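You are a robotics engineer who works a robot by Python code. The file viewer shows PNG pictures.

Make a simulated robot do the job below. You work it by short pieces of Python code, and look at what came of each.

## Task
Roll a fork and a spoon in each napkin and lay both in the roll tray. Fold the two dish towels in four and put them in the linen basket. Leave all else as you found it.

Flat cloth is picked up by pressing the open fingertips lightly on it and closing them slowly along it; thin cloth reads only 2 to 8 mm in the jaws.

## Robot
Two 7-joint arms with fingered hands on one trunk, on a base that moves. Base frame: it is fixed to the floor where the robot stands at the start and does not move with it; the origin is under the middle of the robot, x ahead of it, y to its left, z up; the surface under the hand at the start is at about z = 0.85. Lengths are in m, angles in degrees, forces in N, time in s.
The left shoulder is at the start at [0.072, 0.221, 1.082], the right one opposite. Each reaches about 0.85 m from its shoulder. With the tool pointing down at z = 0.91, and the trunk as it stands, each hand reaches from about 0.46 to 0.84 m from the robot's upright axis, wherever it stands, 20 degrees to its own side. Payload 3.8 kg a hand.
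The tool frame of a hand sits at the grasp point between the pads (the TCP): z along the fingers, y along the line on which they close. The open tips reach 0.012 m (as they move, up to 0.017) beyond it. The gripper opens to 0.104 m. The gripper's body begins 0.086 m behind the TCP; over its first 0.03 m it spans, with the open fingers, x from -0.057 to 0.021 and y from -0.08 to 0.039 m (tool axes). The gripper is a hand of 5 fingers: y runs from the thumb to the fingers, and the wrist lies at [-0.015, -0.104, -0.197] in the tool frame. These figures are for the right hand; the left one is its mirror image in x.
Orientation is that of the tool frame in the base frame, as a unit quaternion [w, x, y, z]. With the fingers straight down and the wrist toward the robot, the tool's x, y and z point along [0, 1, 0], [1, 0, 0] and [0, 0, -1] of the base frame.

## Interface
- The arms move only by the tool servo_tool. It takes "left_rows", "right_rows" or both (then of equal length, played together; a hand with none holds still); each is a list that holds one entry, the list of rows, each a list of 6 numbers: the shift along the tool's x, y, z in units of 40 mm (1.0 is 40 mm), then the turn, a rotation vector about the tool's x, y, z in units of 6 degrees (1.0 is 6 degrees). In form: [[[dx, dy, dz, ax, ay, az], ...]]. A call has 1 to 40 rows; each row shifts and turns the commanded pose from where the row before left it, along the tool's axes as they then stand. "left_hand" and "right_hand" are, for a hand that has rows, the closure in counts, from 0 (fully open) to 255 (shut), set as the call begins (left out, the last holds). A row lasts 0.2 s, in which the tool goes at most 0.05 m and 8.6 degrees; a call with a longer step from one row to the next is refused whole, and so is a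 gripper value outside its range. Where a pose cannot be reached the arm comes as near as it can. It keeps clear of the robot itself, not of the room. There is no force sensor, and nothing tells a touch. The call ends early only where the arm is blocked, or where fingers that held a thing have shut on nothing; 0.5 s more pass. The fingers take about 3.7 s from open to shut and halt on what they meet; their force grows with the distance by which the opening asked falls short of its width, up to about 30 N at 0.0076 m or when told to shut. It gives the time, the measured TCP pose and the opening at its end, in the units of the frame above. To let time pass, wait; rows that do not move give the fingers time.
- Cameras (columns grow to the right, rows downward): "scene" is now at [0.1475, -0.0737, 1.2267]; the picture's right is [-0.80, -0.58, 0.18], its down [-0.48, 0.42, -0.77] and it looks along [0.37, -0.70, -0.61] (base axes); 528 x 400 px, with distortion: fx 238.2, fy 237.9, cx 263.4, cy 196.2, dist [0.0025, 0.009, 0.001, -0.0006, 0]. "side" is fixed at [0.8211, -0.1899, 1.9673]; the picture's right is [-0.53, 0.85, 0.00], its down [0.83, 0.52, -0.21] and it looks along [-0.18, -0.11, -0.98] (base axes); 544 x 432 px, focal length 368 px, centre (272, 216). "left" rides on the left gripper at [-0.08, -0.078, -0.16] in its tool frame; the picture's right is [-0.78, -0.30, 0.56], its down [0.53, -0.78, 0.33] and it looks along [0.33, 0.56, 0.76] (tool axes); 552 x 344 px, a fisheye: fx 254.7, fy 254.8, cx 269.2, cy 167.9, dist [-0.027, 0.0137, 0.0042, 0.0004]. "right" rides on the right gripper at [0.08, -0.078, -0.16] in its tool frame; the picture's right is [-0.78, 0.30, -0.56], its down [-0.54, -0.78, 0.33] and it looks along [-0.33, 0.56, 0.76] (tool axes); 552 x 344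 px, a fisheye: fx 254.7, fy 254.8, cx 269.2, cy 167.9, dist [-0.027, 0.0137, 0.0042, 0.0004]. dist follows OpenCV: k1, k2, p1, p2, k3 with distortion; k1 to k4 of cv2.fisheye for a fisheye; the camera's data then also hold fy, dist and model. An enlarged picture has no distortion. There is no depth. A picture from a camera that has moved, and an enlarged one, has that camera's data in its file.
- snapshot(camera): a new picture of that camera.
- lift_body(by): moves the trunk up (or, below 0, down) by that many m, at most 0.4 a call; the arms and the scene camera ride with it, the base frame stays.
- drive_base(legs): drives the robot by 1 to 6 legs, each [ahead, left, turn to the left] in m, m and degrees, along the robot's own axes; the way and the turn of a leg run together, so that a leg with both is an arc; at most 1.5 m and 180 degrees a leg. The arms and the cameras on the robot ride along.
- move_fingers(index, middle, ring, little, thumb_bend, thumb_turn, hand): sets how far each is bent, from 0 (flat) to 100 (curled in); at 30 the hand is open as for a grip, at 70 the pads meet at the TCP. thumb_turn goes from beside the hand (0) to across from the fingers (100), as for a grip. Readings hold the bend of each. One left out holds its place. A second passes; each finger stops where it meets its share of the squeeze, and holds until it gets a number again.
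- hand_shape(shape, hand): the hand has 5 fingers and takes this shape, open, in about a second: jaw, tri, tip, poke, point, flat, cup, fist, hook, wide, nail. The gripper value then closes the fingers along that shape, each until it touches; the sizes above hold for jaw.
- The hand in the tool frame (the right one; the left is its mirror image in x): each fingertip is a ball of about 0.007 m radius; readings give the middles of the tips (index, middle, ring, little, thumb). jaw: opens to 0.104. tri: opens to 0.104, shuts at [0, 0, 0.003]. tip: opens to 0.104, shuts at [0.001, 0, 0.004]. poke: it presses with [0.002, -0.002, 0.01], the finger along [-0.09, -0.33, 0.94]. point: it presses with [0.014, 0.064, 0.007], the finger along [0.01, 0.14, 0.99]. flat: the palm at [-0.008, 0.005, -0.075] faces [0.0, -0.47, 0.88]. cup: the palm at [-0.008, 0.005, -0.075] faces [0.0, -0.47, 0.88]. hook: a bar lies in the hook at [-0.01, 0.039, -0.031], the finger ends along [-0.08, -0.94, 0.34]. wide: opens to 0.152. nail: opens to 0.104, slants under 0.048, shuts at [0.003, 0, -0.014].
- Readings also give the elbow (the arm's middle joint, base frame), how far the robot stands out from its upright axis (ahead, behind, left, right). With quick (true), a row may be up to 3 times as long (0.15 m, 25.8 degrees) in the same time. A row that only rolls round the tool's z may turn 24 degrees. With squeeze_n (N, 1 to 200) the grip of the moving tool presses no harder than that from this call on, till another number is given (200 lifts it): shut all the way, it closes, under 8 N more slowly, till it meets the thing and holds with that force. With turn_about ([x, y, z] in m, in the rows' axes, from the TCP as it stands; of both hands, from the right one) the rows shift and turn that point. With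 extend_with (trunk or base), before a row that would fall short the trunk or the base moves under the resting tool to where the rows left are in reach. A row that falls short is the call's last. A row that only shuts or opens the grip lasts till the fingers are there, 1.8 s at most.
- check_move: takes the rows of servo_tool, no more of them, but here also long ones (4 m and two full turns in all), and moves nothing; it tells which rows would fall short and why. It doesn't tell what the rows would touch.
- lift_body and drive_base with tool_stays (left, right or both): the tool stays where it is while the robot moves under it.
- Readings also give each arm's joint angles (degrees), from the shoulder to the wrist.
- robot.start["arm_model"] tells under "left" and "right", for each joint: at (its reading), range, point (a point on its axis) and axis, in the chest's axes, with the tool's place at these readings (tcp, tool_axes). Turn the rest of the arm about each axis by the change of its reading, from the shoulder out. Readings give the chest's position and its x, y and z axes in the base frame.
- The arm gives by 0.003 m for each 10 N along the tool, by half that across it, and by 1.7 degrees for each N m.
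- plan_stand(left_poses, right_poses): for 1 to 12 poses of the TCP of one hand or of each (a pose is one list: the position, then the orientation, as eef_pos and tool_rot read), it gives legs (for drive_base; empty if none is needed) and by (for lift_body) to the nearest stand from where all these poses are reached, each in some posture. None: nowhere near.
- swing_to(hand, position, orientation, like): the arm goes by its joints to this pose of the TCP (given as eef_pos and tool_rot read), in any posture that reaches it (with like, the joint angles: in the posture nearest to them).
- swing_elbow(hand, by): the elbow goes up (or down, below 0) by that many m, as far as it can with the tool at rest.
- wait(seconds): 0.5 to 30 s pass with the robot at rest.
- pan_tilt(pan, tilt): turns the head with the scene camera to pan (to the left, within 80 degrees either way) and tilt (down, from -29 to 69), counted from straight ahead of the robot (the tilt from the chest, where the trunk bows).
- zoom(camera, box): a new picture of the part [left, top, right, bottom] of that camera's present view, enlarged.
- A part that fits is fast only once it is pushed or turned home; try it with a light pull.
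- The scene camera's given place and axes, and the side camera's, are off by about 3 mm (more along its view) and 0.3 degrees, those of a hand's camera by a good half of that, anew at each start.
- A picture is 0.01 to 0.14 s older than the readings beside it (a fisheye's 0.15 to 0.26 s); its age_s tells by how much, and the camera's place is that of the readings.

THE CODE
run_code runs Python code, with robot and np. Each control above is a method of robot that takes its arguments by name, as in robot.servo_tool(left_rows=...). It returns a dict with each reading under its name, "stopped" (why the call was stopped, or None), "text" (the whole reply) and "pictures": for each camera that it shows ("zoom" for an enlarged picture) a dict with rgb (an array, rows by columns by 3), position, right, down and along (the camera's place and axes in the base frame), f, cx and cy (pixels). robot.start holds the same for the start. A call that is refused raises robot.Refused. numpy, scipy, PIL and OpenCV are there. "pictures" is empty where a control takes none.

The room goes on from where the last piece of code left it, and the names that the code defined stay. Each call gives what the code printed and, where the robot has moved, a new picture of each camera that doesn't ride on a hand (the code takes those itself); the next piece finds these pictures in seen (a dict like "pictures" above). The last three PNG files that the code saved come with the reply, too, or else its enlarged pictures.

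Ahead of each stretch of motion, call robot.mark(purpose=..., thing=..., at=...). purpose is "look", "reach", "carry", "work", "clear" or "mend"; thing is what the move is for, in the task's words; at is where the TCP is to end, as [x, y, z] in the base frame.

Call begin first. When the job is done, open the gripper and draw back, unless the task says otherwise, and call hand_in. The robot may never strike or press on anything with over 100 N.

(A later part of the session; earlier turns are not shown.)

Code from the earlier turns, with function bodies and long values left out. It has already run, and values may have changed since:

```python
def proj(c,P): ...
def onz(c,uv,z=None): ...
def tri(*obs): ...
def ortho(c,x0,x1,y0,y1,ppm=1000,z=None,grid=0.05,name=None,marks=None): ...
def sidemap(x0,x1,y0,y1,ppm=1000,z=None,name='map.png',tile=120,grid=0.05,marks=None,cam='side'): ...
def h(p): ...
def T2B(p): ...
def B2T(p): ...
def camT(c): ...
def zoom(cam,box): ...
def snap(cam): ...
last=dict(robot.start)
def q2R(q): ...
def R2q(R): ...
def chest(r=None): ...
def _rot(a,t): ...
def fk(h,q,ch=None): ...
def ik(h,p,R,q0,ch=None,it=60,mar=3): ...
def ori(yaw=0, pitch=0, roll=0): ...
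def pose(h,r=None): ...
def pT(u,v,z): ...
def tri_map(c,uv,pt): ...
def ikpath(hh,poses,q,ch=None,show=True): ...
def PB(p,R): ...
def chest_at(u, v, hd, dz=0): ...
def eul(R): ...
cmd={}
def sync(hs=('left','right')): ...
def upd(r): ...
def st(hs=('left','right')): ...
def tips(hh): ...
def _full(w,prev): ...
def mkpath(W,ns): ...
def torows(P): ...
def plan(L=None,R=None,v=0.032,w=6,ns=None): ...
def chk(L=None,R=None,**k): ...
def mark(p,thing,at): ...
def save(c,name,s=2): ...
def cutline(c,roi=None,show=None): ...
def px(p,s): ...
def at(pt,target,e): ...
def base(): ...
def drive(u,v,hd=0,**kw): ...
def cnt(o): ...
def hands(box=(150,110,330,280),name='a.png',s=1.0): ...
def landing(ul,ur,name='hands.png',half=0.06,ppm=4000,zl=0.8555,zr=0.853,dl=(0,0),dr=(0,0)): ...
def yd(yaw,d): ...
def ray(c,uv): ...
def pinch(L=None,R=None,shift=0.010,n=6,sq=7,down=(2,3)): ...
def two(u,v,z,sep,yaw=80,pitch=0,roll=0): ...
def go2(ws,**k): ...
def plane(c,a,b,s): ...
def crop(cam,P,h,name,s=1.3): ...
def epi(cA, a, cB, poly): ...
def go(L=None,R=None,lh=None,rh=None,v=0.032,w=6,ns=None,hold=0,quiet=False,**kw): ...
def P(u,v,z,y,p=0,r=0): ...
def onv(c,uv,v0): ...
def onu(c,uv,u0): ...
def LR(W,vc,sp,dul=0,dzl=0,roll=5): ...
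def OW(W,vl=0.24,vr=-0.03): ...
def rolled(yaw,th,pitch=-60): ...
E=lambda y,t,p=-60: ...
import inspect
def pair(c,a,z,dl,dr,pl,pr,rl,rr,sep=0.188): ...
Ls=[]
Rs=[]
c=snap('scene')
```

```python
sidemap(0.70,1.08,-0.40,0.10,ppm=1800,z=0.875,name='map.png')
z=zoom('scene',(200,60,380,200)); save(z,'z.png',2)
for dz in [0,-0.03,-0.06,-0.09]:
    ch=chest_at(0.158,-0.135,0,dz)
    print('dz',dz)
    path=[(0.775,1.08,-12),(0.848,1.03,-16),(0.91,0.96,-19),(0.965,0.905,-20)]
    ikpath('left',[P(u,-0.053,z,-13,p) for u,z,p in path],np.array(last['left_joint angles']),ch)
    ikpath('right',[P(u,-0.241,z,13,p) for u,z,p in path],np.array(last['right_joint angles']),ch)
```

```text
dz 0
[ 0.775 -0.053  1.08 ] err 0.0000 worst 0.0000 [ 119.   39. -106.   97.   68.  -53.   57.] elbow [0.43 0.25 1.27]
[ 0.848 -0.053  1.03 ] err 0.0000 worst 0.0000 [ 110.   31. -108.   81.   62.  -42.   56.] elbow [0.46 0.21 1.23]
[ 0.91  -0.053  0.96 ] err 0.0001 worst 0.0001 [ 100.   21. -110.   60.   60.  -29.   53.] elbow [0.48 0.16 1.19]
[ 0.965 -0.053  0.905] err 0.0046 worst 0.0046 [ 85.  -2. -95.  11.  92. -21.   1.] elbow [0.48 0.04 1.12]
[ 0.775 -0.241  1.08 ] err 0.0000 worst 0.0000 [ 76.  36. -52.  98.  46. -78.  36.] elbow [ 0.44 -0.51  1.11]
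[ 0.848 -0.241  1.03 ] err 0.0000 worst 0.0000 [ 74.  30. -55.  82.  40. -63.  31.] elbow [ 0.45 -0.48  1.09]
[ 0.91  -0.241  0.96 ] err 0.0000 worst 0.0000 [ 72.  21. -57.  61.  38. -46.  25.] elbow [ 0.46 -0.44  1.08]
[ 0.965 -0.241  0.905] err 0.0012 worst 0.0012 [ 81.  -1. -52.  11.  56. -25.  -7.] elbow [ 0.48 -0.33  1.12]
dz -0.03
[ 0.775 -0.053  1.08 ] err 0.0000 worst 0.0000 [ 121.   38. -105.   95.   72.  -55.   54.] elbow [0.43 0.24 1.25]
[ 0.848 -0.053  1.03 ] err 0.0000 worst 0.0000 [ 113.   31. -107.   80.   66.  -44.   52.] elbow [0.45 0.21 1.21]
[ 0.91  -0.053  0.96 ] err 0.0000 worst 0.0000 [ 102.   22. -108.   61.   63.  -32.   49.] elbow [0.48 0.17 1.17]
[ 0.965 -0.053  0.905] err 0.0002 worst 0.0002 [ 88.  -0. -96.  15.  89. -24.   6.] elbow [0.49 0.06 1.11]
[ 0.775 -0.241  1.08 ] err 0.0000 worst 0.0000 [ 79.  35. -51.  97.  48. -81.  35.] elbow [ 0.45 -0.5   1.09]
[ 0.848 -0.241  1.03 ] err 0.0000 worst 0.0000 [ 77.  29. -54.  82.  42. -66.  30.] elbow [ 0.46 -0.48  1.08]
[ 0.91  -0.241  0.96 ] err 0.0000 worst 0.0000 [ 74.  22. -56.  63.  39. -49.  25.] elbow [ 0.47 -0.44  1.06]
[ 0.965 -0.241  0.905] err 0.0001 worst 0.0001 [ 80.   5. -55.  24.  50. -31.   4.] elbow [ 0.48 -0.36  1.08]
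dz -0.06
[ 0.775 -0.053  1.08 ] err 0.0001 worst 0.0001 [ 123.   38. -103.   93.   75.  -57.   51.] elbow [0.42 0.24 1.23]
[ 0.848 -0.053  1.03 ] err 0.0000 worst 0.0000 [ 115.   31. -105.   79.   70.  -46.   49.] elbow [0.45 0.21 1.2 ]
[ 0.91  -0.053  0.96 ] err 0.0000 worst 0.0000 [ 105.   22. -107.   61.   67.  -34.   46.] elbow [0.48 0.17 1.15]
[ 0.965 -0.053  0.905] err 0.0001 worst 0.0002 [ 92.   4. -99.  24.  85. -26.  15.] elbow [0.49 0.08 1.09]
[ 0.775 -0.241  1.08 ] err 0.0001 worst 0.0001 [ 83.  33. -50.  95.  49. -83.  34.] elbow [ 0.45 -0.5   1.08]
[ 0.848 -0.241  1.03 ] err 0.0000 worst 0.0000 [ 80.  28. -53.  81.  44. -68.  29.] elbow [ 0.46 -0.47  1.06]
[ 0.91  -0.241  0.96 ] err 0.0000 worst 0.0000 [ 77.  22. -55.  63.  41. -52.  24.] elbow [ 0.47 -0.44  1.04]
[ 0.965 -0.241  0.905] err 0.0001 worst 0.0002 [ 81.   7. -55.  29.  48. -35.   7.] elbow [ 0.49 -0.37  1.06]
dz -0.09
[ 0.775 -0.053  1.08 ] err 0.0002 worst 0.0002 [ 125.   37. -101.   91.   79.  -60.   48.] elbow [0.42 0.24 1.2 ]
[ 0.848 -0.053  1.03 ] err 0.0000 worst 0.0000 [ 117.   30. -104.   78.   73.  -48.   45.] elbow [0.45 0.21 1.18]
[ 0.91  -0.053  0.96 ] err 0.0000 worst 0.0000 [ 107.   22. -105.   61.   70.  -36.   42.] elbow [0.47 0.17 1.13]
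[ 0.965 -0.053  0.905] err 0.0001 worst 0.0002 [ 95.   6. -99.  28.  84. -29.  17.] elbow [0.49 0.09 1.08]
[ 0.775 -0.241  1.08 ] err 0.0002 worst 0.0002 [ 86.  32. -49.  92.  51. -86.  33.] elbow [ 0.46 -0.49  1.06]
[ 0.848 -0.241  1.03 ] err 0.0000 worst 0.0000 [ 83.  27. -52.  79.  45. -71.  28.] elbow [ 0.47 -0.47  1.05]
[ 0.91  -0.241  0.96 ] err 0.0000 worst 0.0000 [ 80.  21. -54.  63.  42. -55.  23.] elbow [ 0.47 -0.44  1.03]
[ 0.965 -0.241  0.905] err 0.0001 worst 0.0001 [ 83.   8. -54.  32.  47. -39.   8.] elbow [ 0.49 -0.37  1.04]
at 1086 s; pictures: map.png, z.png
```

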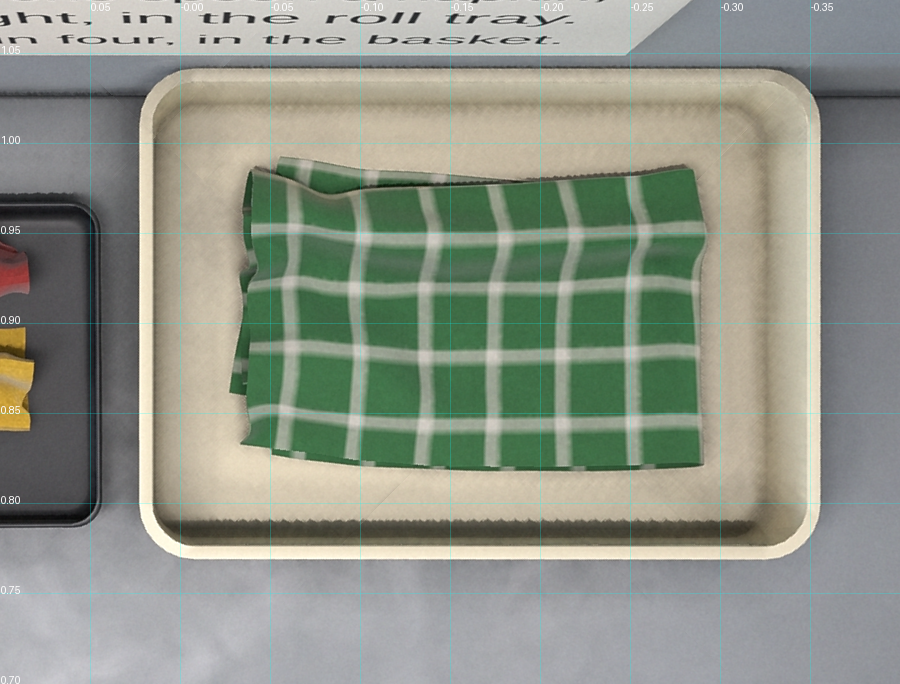

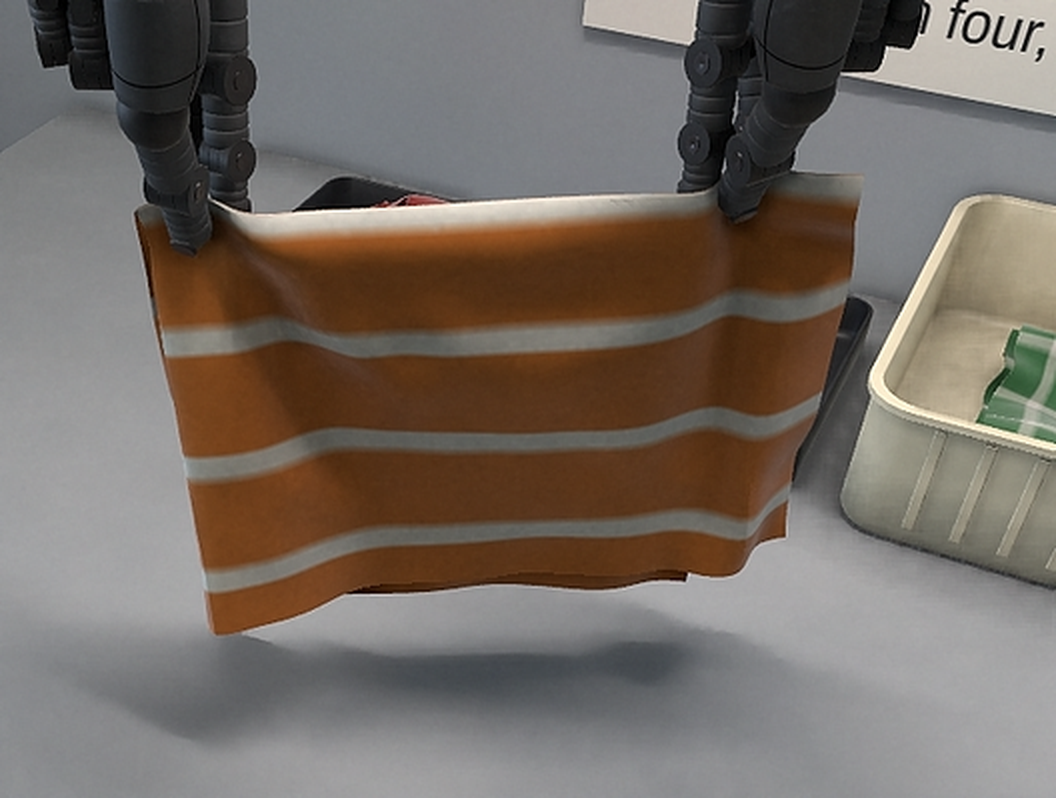

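```python
for dz,pf in [(-0.05,-20),(-0.05,-26),(-0.07,-22)]:
    ch=chest_at(0.158,-0.135,0,dz)
    print('dz',dz,pf)
    path=[(0.76,1.045,-10),(0.848,1.015,-16),(0.92,0.96,-21),(0.975,0.91,pf)]
    ikpath('left',[P(u,-0.053,z,-13,p) for u,z,p in path],np.array(last['left_joint angles']),ch)
    ikpath('right',[P(u,-0.241,z,13,p) for u,z,p in path],np.array(last['right_joint angles']),ch)
print([k for k in last.keys()])
print(last['text'][:1500])
```

```text
dz -0.05 -20
[ 0.76  -0.053  1.045] err 0.0000 worst 0.0000 [ 121.   39. -105.   98.   72.  -56.   55.] elbow [0.42 0.25 1.22]
[ 0.848 -0.053  1.015] err 0.0000 worst 0.0000 [ 113.   31. -107.   80.   66.  -44.   52.] elbow [0.45 0.21 1.2 ]
[ 0.92  -0.053  0.96 ] err 0.0000 worst 0.0000 [ 103.   21. -108.   59.   64.  -31.   48.] elbow [0.48 0.17 1.15]
[ 0.975 -0.053  0.91 ] err 0.0056 worst 0.0056 [ 90.  -2. -94.  11.  92. -26.   1.] elbow [0.49 0.04 1.1 ]
[ 0.76  -0.241  1.045] err 0.0000 worst 0.0000 [ 78.  36. -51. 100.  48. -82.  37.] elbow [ 0.44 -0.51  1.07]
[ 0.848 -0.241  1.015] err 0.0000 worst 0.0000 [ 77.  29. -53.  82.  42. -66.  30.] elbow [ 0.46 -0.48  1.06]
[ 0.92  -0.241  0.96 ] err 0.0000 worst 0.0000 [ 76.  21. -55.  61.  39. -48.  24.] elbow [ 0.47 -0.44  1.05]
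[ 0.975 -0.241  0.91 ] err 0.0023 worst 0.0023 [ 86.  -1. -51.  11.  55. -30.  -6.] elbow [ 0.49 -0.33  1.1 ]
dz -0.05 -26
[ 0.76  -0.053  1.045] err 0.0000 worst 0.0000 [ 121.   39. -105.   98.   72.  -56.   55.] elbow [0.42 0.25 1.22]
[ 0.848 -0.053  1.015] err 0.0000 worst 0.0000 [ 113.   31. -107.   80.   66.  -44.   52.] elbow [0.45 0.21 1.2 ]
[ 0.92  -0.053  0.96 ] err 0.0000 worst 0.0000 [ 103.   21. -108.   59.   64.  -31.   48.] elbow [0.48 0.17 1.15]
[ 0.975 -0.053  0.91 ] err 0.0002 worst 0.0002 [  91.    6. -103.   27.   78.  -18.   25.] elbow [0.49 0.09 1.1 ]
[ 0.76  -0.241  1.045] err 0.0000 worst 0.0000 [ 78.  36. -51. 100.  48. -82.  37.] elbow [ 0.44 -0.51  1.07]
[ 0.848 -0.241  1.015] err 0.0000 worst 0.0000 [ 77.  29. -53.  82.  42. -66.  30.] elbow [ 0.46 -0.48  1.06]
[ 0.92  -0.241  0.96 ] err 0.0000 worst 0.0000 [ 76.  21. -55.  61.  39. -48.  24.] elbow [ 0.47 -0.44  1.05]
[ 0.975 -0.241  0.91 ] err 0.0001 worst 0.0002 [ 79.   8. -55.  31.  45. -28.  10.] elbow [ 0.48 -0.37  1.06]
dz -0.07 -22
[ 0.76  -0.053  1.045] err 0.0000 worst 0.0000 [ 122.   39. -104.   97.   74.  -58.   53.] elbow [0.42 0.25 1.21]
[ 0.848 -0.053  1.015] err 0.0000 worst 0.0000 [ 114.   31. -106.   79.   69.  -46.   49.] elbow [0.45 0.21 1.18]
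[ 0.92  -0.053  0.96 ] err 0.0000 worst 0.0000 [ 105.   21. -107.   59.   66.  -32.   46.] elbow [0.48 0.17 1.14]
[ 0.975 -0.053  0.91 ] err 0.0002 worst 0.0002 [ 92.  -0. -95.  15.  89. -26.   4.] elbow [0.49 0.06 1.08]
[ 0.76  -0.241  1.045] err 0.0000 worst 0.0000 [ 80.  35. -50.  98.  49. -84.  36.] elbow [ 0.45 -0.5   1.06]
[ 0.848 -0.241  1.015] err 0.0000 worst 0.0000 [ 79.  29. -53.  81.  44. -68.  29.] elbow [ 0.46 -0.48  1.05]
[ 0.92  -0.241  0.96 ] err 0.0000 worst 0.0000 [ 78.  21. -55.  61.  40. -50.  23.] elbow [ 0.47 -0.44  1.04]
[ 0.975 -0.241  0.91 ] err 0.0001 worst 0.0001 [ 84.   4. -53.  24.  50. -33.   3.] elbow [ 0.49 -0.35  1.06]
['stopped', 'text', 'time', 'left_eef_pos', 'left_tool_rot', 'left_opening', 'left_shape', 'left_bend', 'left_fingertips', 'left_joint angles', 'left_elbow', 'right_eef_pos', 'right_tool_rot', 'right_opening', 'right_shape', 'right_bend', 'right_fingertips', 'right_joint angles', 'right_elbow', 'trunk travel left (down, up)', 'robot x, y, heading', 'stands out', 'chest position', 'chest axes', 'head pan, tilt', 'pictures', 'arm_model', "left joints allow a turn about the tool's z of", "right joints allow a turn about the tool's z of", 'stopped in row 5 (right hand)', 'left hand out of reach, approached as far as the arm can']
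time: 1085.5
left_eef_pos: [0.5728, 0.1086, 1.0946]
left_tool_rot: [0.061, 0.698, 0.711, 0.063]
left_opening: 0.0
left_shape: tri
left_bend: [70.0, 71.0, 100.0, 100.0, 70.0, 100.0]
left_fingertips: [[-0.0119, 0.0004, 0.0028], [0.0091, 0.0018, 0.004], [0.0253, -0.0038, -0.0668], [0.0371, -0.005, -0.0703], [-0.0011, -0.0118, 0.0034]]
left_joint angles: [120.6, 36.5, -105.1, 97.5, 71.1, -56.8, 57.4]
left_elbow: [0.1792, 0.328, 1.2759]
right_eef_pos: [0.6183, -0.0731, 1.0949]
right_tool_rot: [0.049, 0.52, 0.85, 0.073]
right_opening: 0.0
right_shape: tri
right_bend: [68.0, 72.0, 100.0, 100.0, 70.0, 100.0]
right_fingertips: [[0.0131, 0.002, 0.0034], [-0.0111, 0.0012, 0.0026], [-0.0247, -0.0039, -0.0651], [-0.0368, -0.0051, -0.0708], [0.0013, -0.005, 0.0022]]
right_joint angles: [76.8, 38.4, -50.1, 100.7, 49.3, -81.5, 35.2]
right_elbow: [0.367, -0.4059, 1.116]
left joints allow a turn about the tool's z of: [110.0, -120.0]
right joints allow a turn about the tool's z of: [140.0, -120.0]
trunk travel left (down, up): [-0.254, 0.202]
robot x, y, heading: [0.0057, -0.0987, 14.0]
stands out: [0.64, 0.38, 0.45, 0.46]
chest position: [0.0065, -0.0993, 1.183]
chest axes: [[0.9641, 0.2427, -0.108], [-0.2441, 0.9698, 0.0], [0.1047, 0.0264, 0.9942]]
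head pan, tilt: [-0.1, 42.1]
at 1086 s; pictures: none, as the robot has not moved
```

```python
from scipy.spatial.transform import Rotation as Rot
p=P(0.975,-0.053,0.91,-13,-26)
print(type(p), p)
z=zoom('side',(330,40,480,200)); save(z,'z.png',2)
```

```text
<class 'tuple'> ([0.975, -0.053, 0.91], array([[ 0.22495105,  0.87575801,  0.42713572],
       [ 0.97437006, -0.20218467, -0.09861205],
       [ 0.        ,  0.43837115, -0.89879405]]))
at 1086 s; pictures: z.png
```

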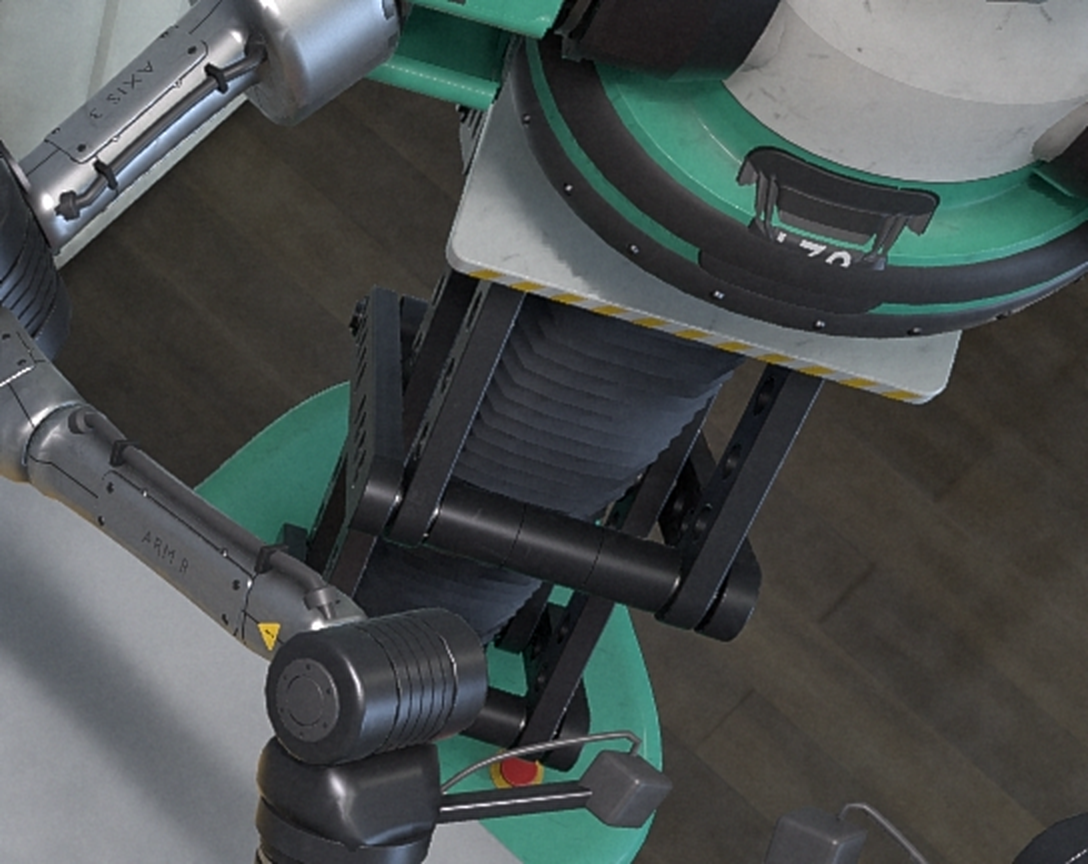

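```python
def rayz(c,x,y):
    d=np.array(c['along'])+np.array(c['right'])*(x-c['cx'])/c['f']+np.array(c['down'])*(y-c['cy'])/c['f']
    return np.array(c['position']),d/np.linalg.norm(d)
print({k:(v if k!='rgb' else v.shape) for k,v in z.items()})
zz=robot.zoom(camera='side',box=[330,40,480,200])['pictures']['zoom']
print({k:(v if k!='rgb' else v.shape) for k,v in zz.items()})
sc=zz['rgb'].shape[1]/1088
h=np.radians(14.0); n=np.array([-np.sin(h),np.cos(h),0]); f=np.array([np.cos(h),np.sin(h),0]); o=np.array([0.0057,-0.0987,0])
for name,(x,y) in {'roller':(556,552),'plate':(693,337)}.items():
    p0,d=rayz(zz,x*sc,y*sc)
    t=(o-p0)@n/(d@n); q=p0+t*d
    print(name,(q-o)@f,q[2])
```

```text
{'position': array([0.8427552 , 0.00555806, 1.9673    ]), 'right': array([-0.71474282,  0.69940041,  0.        ]), 'down': array([ 0.68411551,  0.69907401, -0.2079    ]), 'along': array([-0.14543361, -0.14854802, -0.9782    ]), 'f': 993.2, 'cx': -87.1, 'cy': 475.2, 'age_s': 0.03, 'rgb': (432, 544, 3)}
{'position': array([ 0.8211, -0.1899,  1.9673]), 'right': array([-0.5332,  0.846 ,  0.    ]), 'down': array([ 0.8275,  0.5215, -0.2079]), 'along': array([-0.1759, -0.1108, -0.9782]), 'f': 993.2, 'cx': -87.1, 'cy': 475.2, 'age_s': 0.03, 'rgb': (432, 544, 3)}
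roller 0.1296428346987377 0.7666027177004728
plate 0.07412728796940081 0.944226140391119
at 1086 s; pictures: 2412_zoom.png
```

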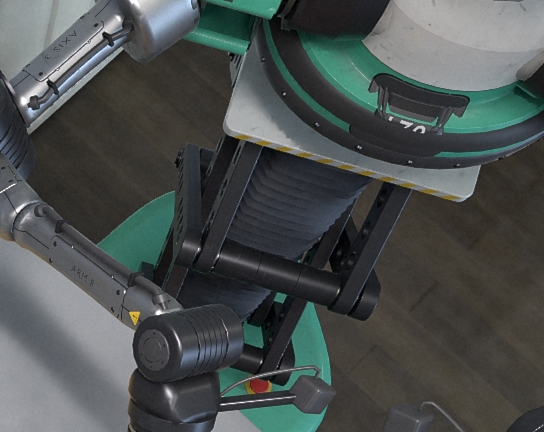

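```python
mark('carry','orange dish towel',[0.975,-0.147,0.91])
upd(robot.lift_body(by=-0.05)); sync(); st()
drive(0.158,-0.135,0); sync(); st(); print(base())
c=snap('scene'); save(c,'scene.png',2)
```

```text
left t=1087.4 [0.5309 0.2386 1.0461] [ 14.6 -10.    0.1] d [0. 0. 0.] open 0.0 tri q [ 88  34 -60 102  50 -82  45] elb [0.14 0.37 1.09]
right t=1087.4 [0.618  0.0719 1.0463] [ 40.6 -10.2  -0.2] d [0. 0. 0.] open 0.0 tri q [ 69  30 -34 104  40 -92  29] elb [ 0.45 -0.27  1.01]
base [ 0.159 -0.136 -0.1  ]
left t=1090.0 [ 0.759  -0.0734  1.045 ] [-12.9  -9.9   0.2] d [0. 0. 0.] open 0.0 tri q [ 89  34 -61 101  50 -82  45] elb [0.47 0.23 1.09]
right t=1090.0 [ 0.7587 -0.2612  1.0451] [ 13.1 -10.1  -0.2] d [0. 0. 0.] open 0.0 tri q [ 69  30 -35 105  40 -91  29] elb [ 0.45 -0.49  1.01]
left t=1090.0 [ 0.759  -0.0734  1.045 ] [-12.9  -9.9   0.2] d [0. 0. 0.] open 0.0 tri q [ 89  34 -61 101  50 -82  45] elb [0.47 0.23 1.09]
right t=1090.0 [ 0.7587 -0.2612  1.0451] [ 13.1 -10.1  -0.2] d [0. 0. 0.] open 0.0 tri q [ 69  30 -35 105  40 -91  29] elb [ 0.45 -0.49  1.01]
[ 0.15857592 -0.13574593 -0.1       ]
at 1090 s; pictures: scene, side, scene.png
```

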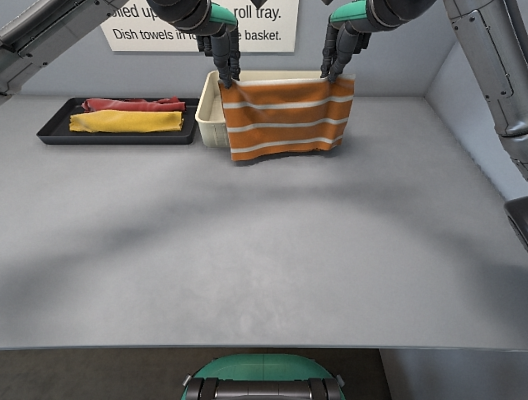

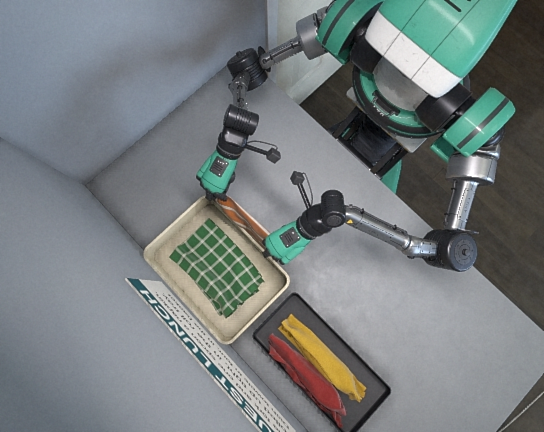

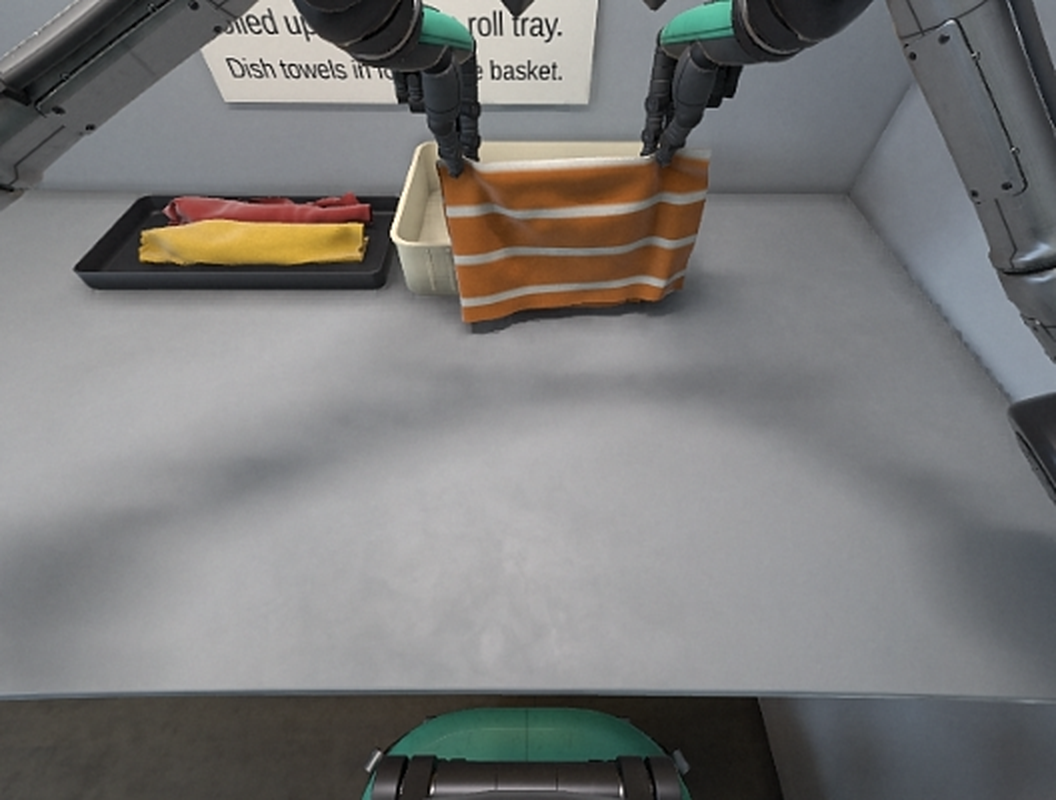

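```python
path=[(0.83,1.022,-14,0.6),(0.885,0.975,-19,1),(0.93,0.94,-23,1),(0.972,0.912,-26,1)]
Ls=[[u,-0.0734+0.0184*s,z,-13,p,0] for u,z,p,s in path]
Rs=[[u,-0.2612+0.0184*s,z,13,p,0] for u,z,p,s in path]
chk(L=Ls,R=Rs)
ikpath('left',[P(*l) for l in Ls],np.array(last['left_joint angles']))
_=ikpath('right',[P(*l) for l in Rs],np.array(last['right_joint angles']))
```

```text
rows 10
every row is in reach
left fingertips at the last pose, as now bent (base frame): [[0.93, -0.291, 0.909], [0.94, -0.273, 0.909], [0.915, -0.242, 0.97], [0.918, -0.23, 0.973], [0.924, -0.276, 0.903]]
right fingertips at the last pose, as now bent (base frame): [[0.893, -0.449, 0.909], [0.891, -0.473, 0.909], [0.857, -0.487, 0.968], [0.853, -0.499, 0.973], [0.887, -0.461, 0.907]]
[ 0.83  -0.062  1.022] err 0.0000 worst 0.0000 [ 87.  31. -62.  88.  46. -70.  39.] elbow [0.47 0.21 1.08]
[ 0.885 -0.055  0.975] err 0.0000 worst 0.0002 [ 83.  28. -64.  77.  41. -56.  37.] elbow [0.48 0.2  1.06]
[ 0.93  -0.055  0.94 ] err 0.0000 worst 0.0002 [ 81.  22. -65.  64.  37. -44.  34.] elbow [0.49 0.17 1.05]
[ 0.972 -0.055  0.912] err 0.0001 worst 0.0001 [ 82.  14. -66.  45.  39. -31.  28.] elbow [0.5  0.13 1.05]
[ 0.83  -0.25   1.022] err 0.0000 worst 0.0002 [ 71.  25. -38.  90.  35. -78.  24.] elbow [ 0.46 -0.47  1.01]
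[ 0.885 -0.243  0.975] err 0.0000 worst 0.0002 [ 69.  21. -40.  78.  30. -63.  22.] elbow [ 0.47 -0.45  1.  ]
[ 0.93  -0.243  0.94 ] err 0.0000 worst 0.0002 [ 69.  17. -41.  65.  29. -50.  19.] elbow [ 0.47 -0.43  1.  ]
[ 0.972 -0.243  0.912] err 0.0000 worst 0.0000 [ 73.  11. -42.  47.  30. -36.  12.] elbow [ 0.49 -0.39  1.02]
at 1092 s; pictures: scene, side
```

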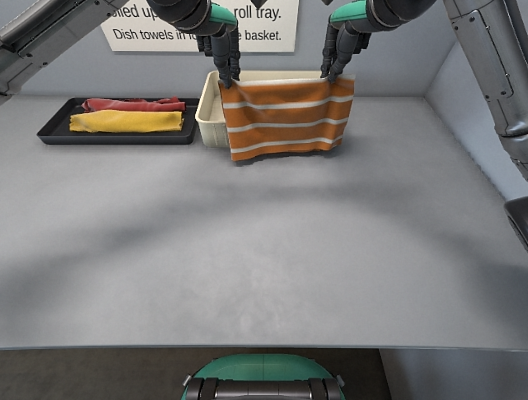

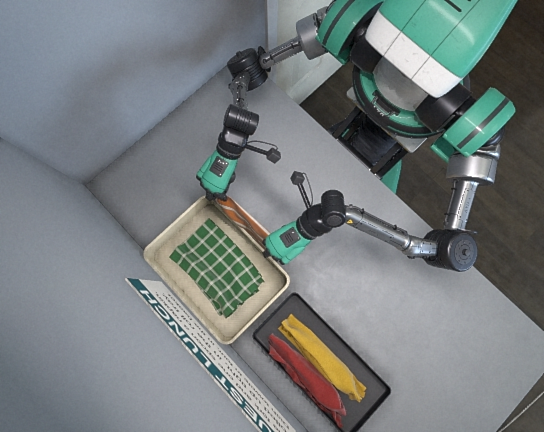

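```python
mark('carry','orange dish towel',[0.972,-0.149,0.912])
go(L=Ls,R=Rs,v=0.018,w=4)
sidemap(0.70,1.08,-0.40,0.10,ppm=1800,z=0.885,name='map.png')
z=zoom('scene',(190,50,380,190)); save(z,'z.png',2)
```

```text
left t=1095.3 [ 0.9727 -0.0558  0.9122] [-13.2 -25.9   0.2] d [ 0.7 -0.8  0.2] open 0.0 tri q [ 82  13 -65  44  39 -32  27] elb [0.5  0.12 1.05]
right t=1095.3 [ 0.9723 -0.243   0.9117] [ 13.1 -25.8  -0.1] d [ 0.3 -0.2 -0.3] open 0.0 tri q [ 73  10 -40  46  30 -37  12] elb [ 0.49 -0.39  1.01]
at 1095 s; pictures: scene, side, map.png, z.png
```

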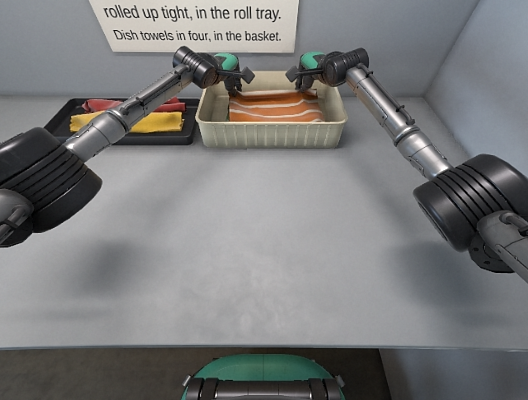

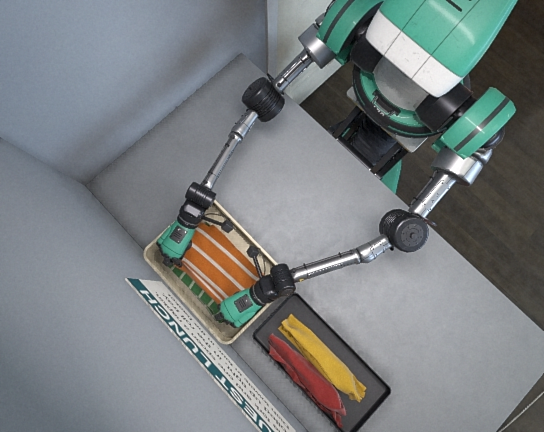

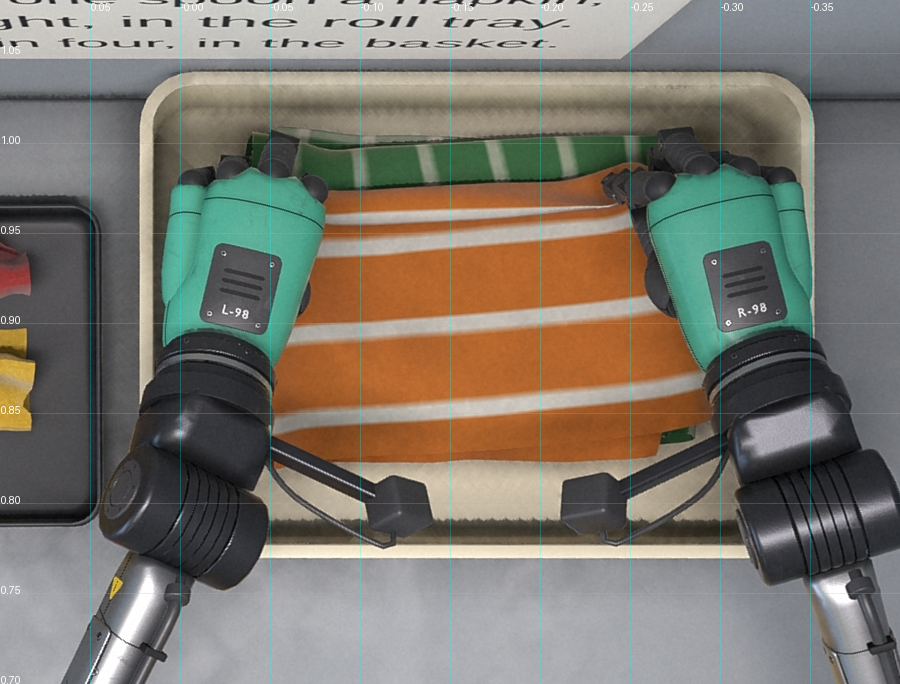

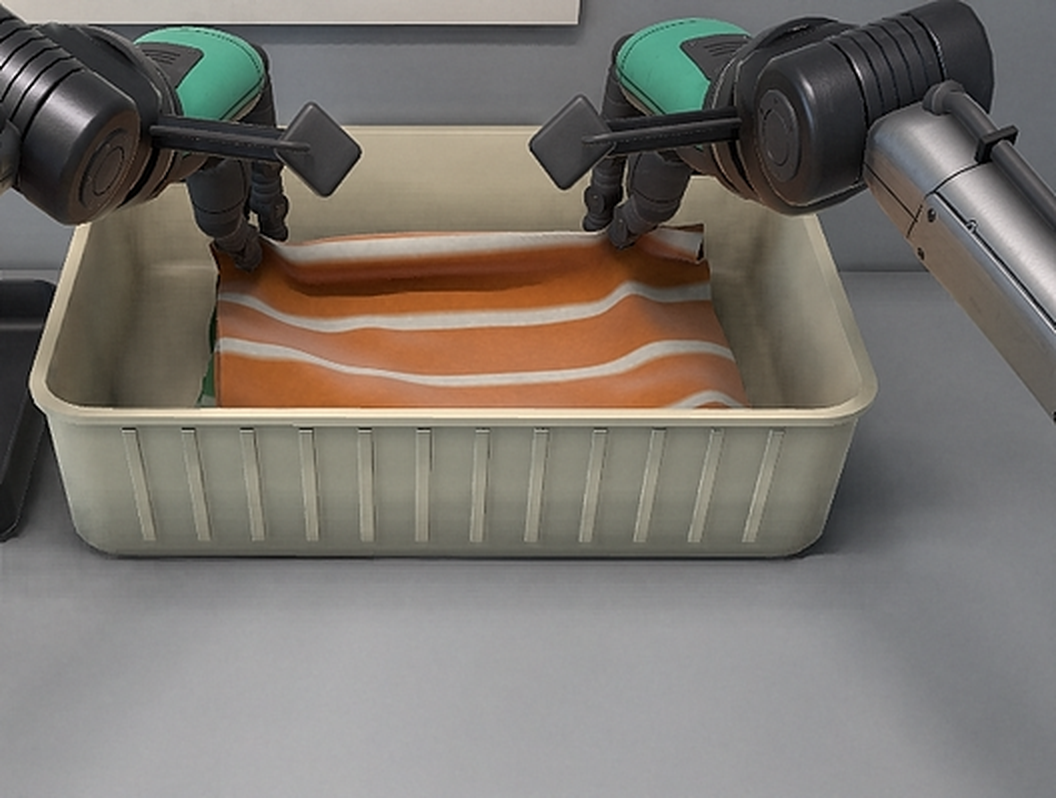

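```python
a=snap('left'); b=snap('right')
from PIL import Image
im=np.vstack([a['rgb'],b['rgb']]); Image.fromarray(im).resize((1104,1376),Image.LANCZOS).save('h.png')
z=zoom('side',(140,195,290,345)); save(z,'z.png',2)
```

```text
at 1095 s; pictures: h.png, z.png
```

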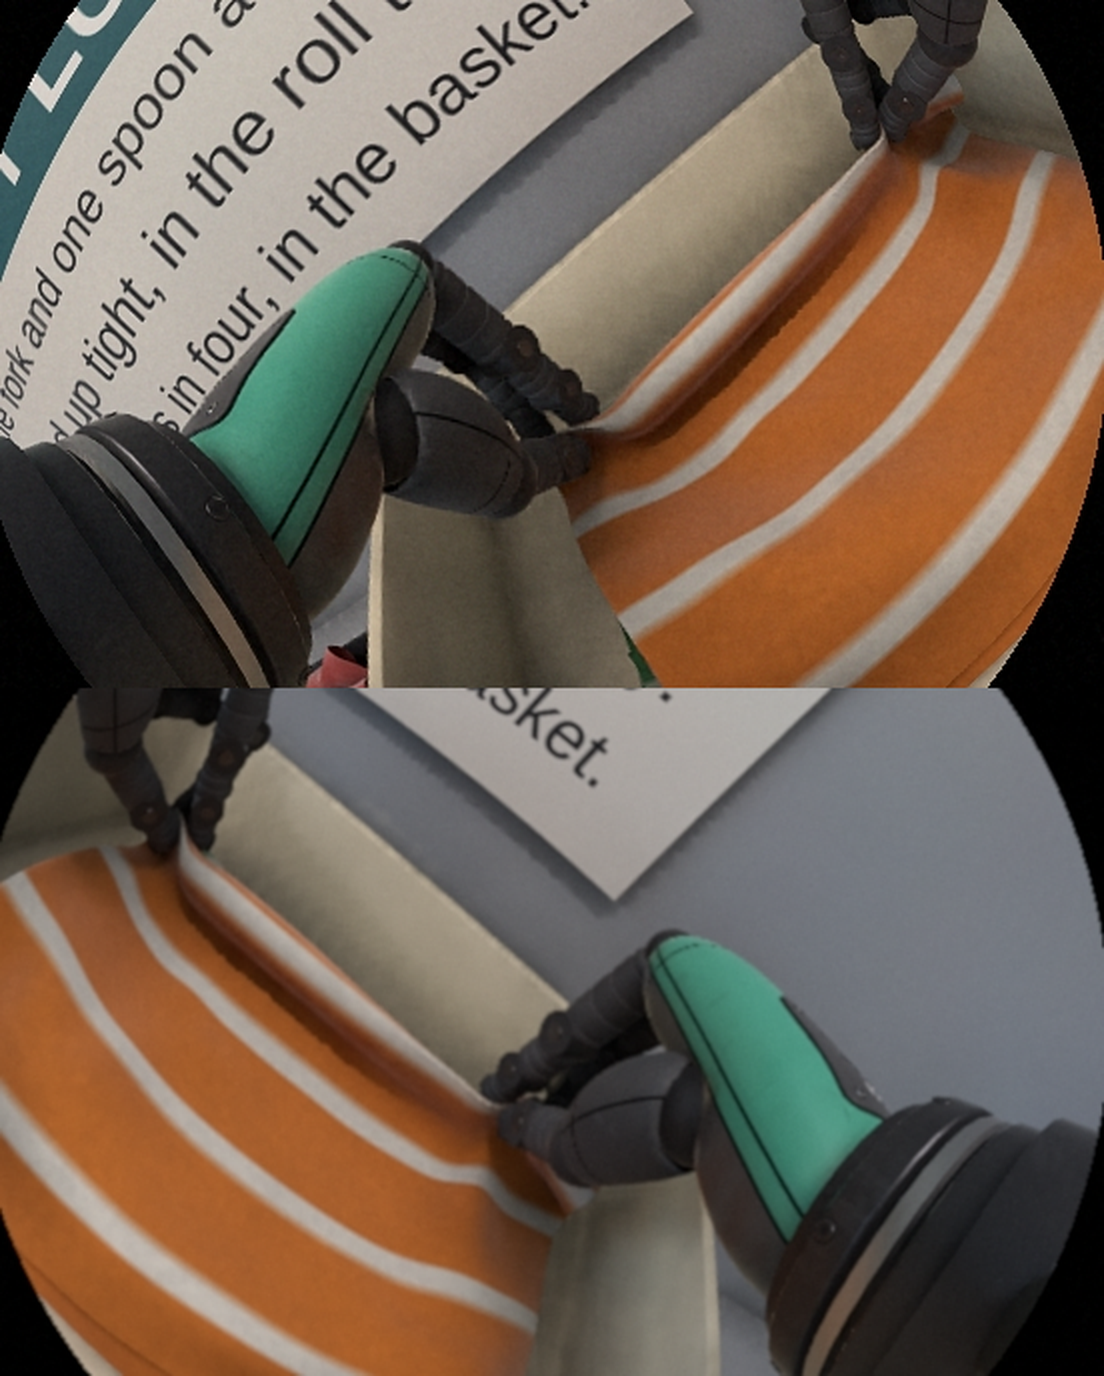

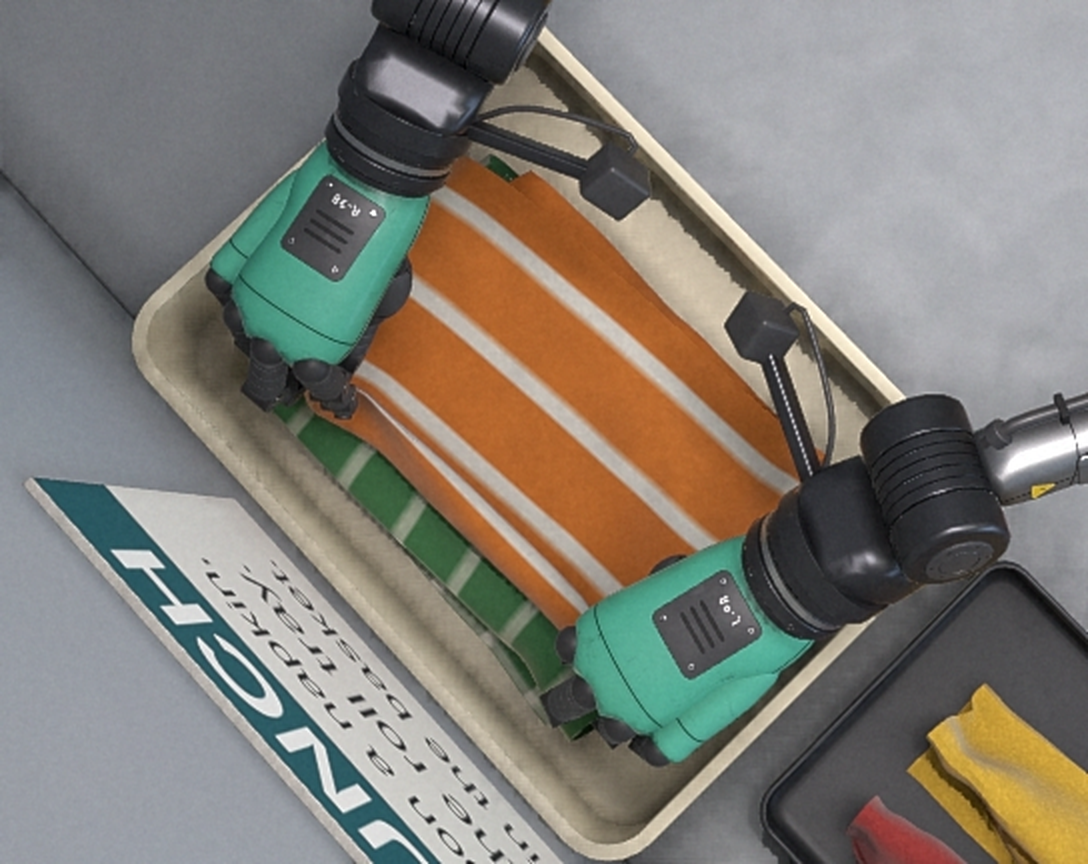

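```python
Ls=[[0.982,-0.055,0.901,-13,-23,0]];Rs=[[0.982,-0.243,0.901,13,-23,0]]
chk(L=Ls+[[0.982,-0.055,0.96,-13,-25,0]],R=Rs+[[0.982,-0.243,0.96,13,-25,0]])
print(cnt(0.025))
```

```text
rows 3
every row is in reach
left fingertips at the last pose, as now bent (base frame): [[0.94, -0.294, 0.957], [0.95, -0.275, 0.957], [0.925, -0.245, 1.018], [0.928, -0.234, 1.021], [0.934, -0.279, 0.951]]
right fingertips at the last pose, as now bent (base frame): [[0.903, -0.451, 0.957], [0.901, -0.475, 0.957], [0.868, -0.489, 1.017], [0.864, -0.501, 1.022], [0.897, -0.463, 0.955]]
194
at 1095 s; pictures: scene, side
```

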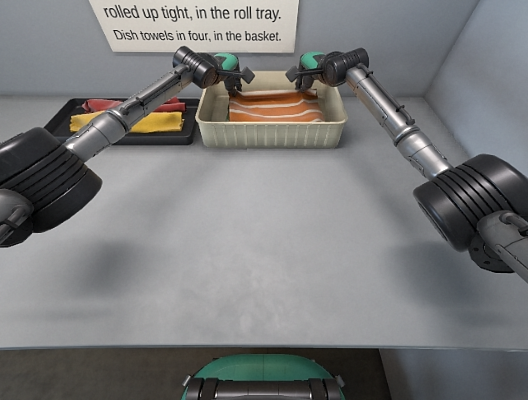

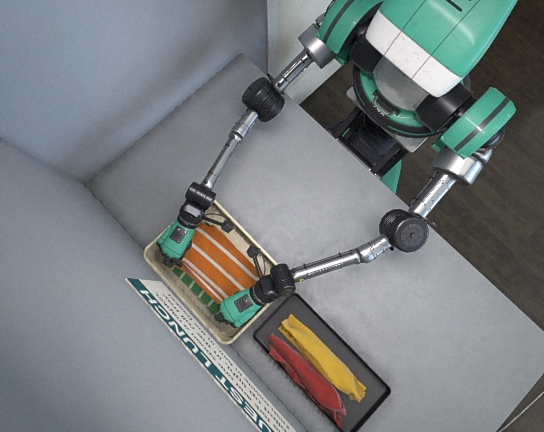

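```python
mark('carry','orange dish towel',[0.982,-0.149,0.901])
go(L=Ls,R=Rs,v=0.008,w=2)
mark('clear','orange dish towel',[0.982,-0.149,0.96])
go(L=Ls,R=Rs,lh=192,rh=192,hold=4)
sidemap(0.70,1.08,-0.40,0.10,ppm=1800,z=0.885,name='map.png')
a=snap('left'); b=snap('right')
im=np.vstack([a['rgb'],b['rgb']]); Image.fromarray(im).resize((1104,1376),Image.LANCZOS).save('h.png')
```

```text
left t=1096.3 [ 0.9823 -0.0554  0.9007] [-13.2 -23.1   0.1] d [ 0.3 -0.4 -0.3] open 0.0 tri q [ 84   7 -64  31  48 -30  16] elb [0.5  0.09 1.06]
right t=1096.3 [ 0.9817 -0.2427  0.9007] [ 13.2 -23.   -0.1] d [-0.3  0.3 -0.3] open 0.0 tri q [ 78   6 -40  34  34 -35   5] elb [ 0.5  -0.37  1.04]
left t=1098.2 [ 0.9826 -0.0554  0.9006] [-13.2 -23.2   0.2] d [ 0.6 -0.4 -0.4] open 0.0273 tri q [ 84   7 -64  31  48 -30  16] elb [0.5  0.09 1.06]
right t=1098.2 [ 0.9821 -0.2431  0.9004] [ 13.2 -23.   -0.1] d [ 0.1 -0.1 -0.6] open 0.0248 tri q [ 78   6 -40  34  34 -35   6] elb [ 0.5  -0.37  1.04]
at 1098 s; pictures: scene, side, map.png, h.png
```

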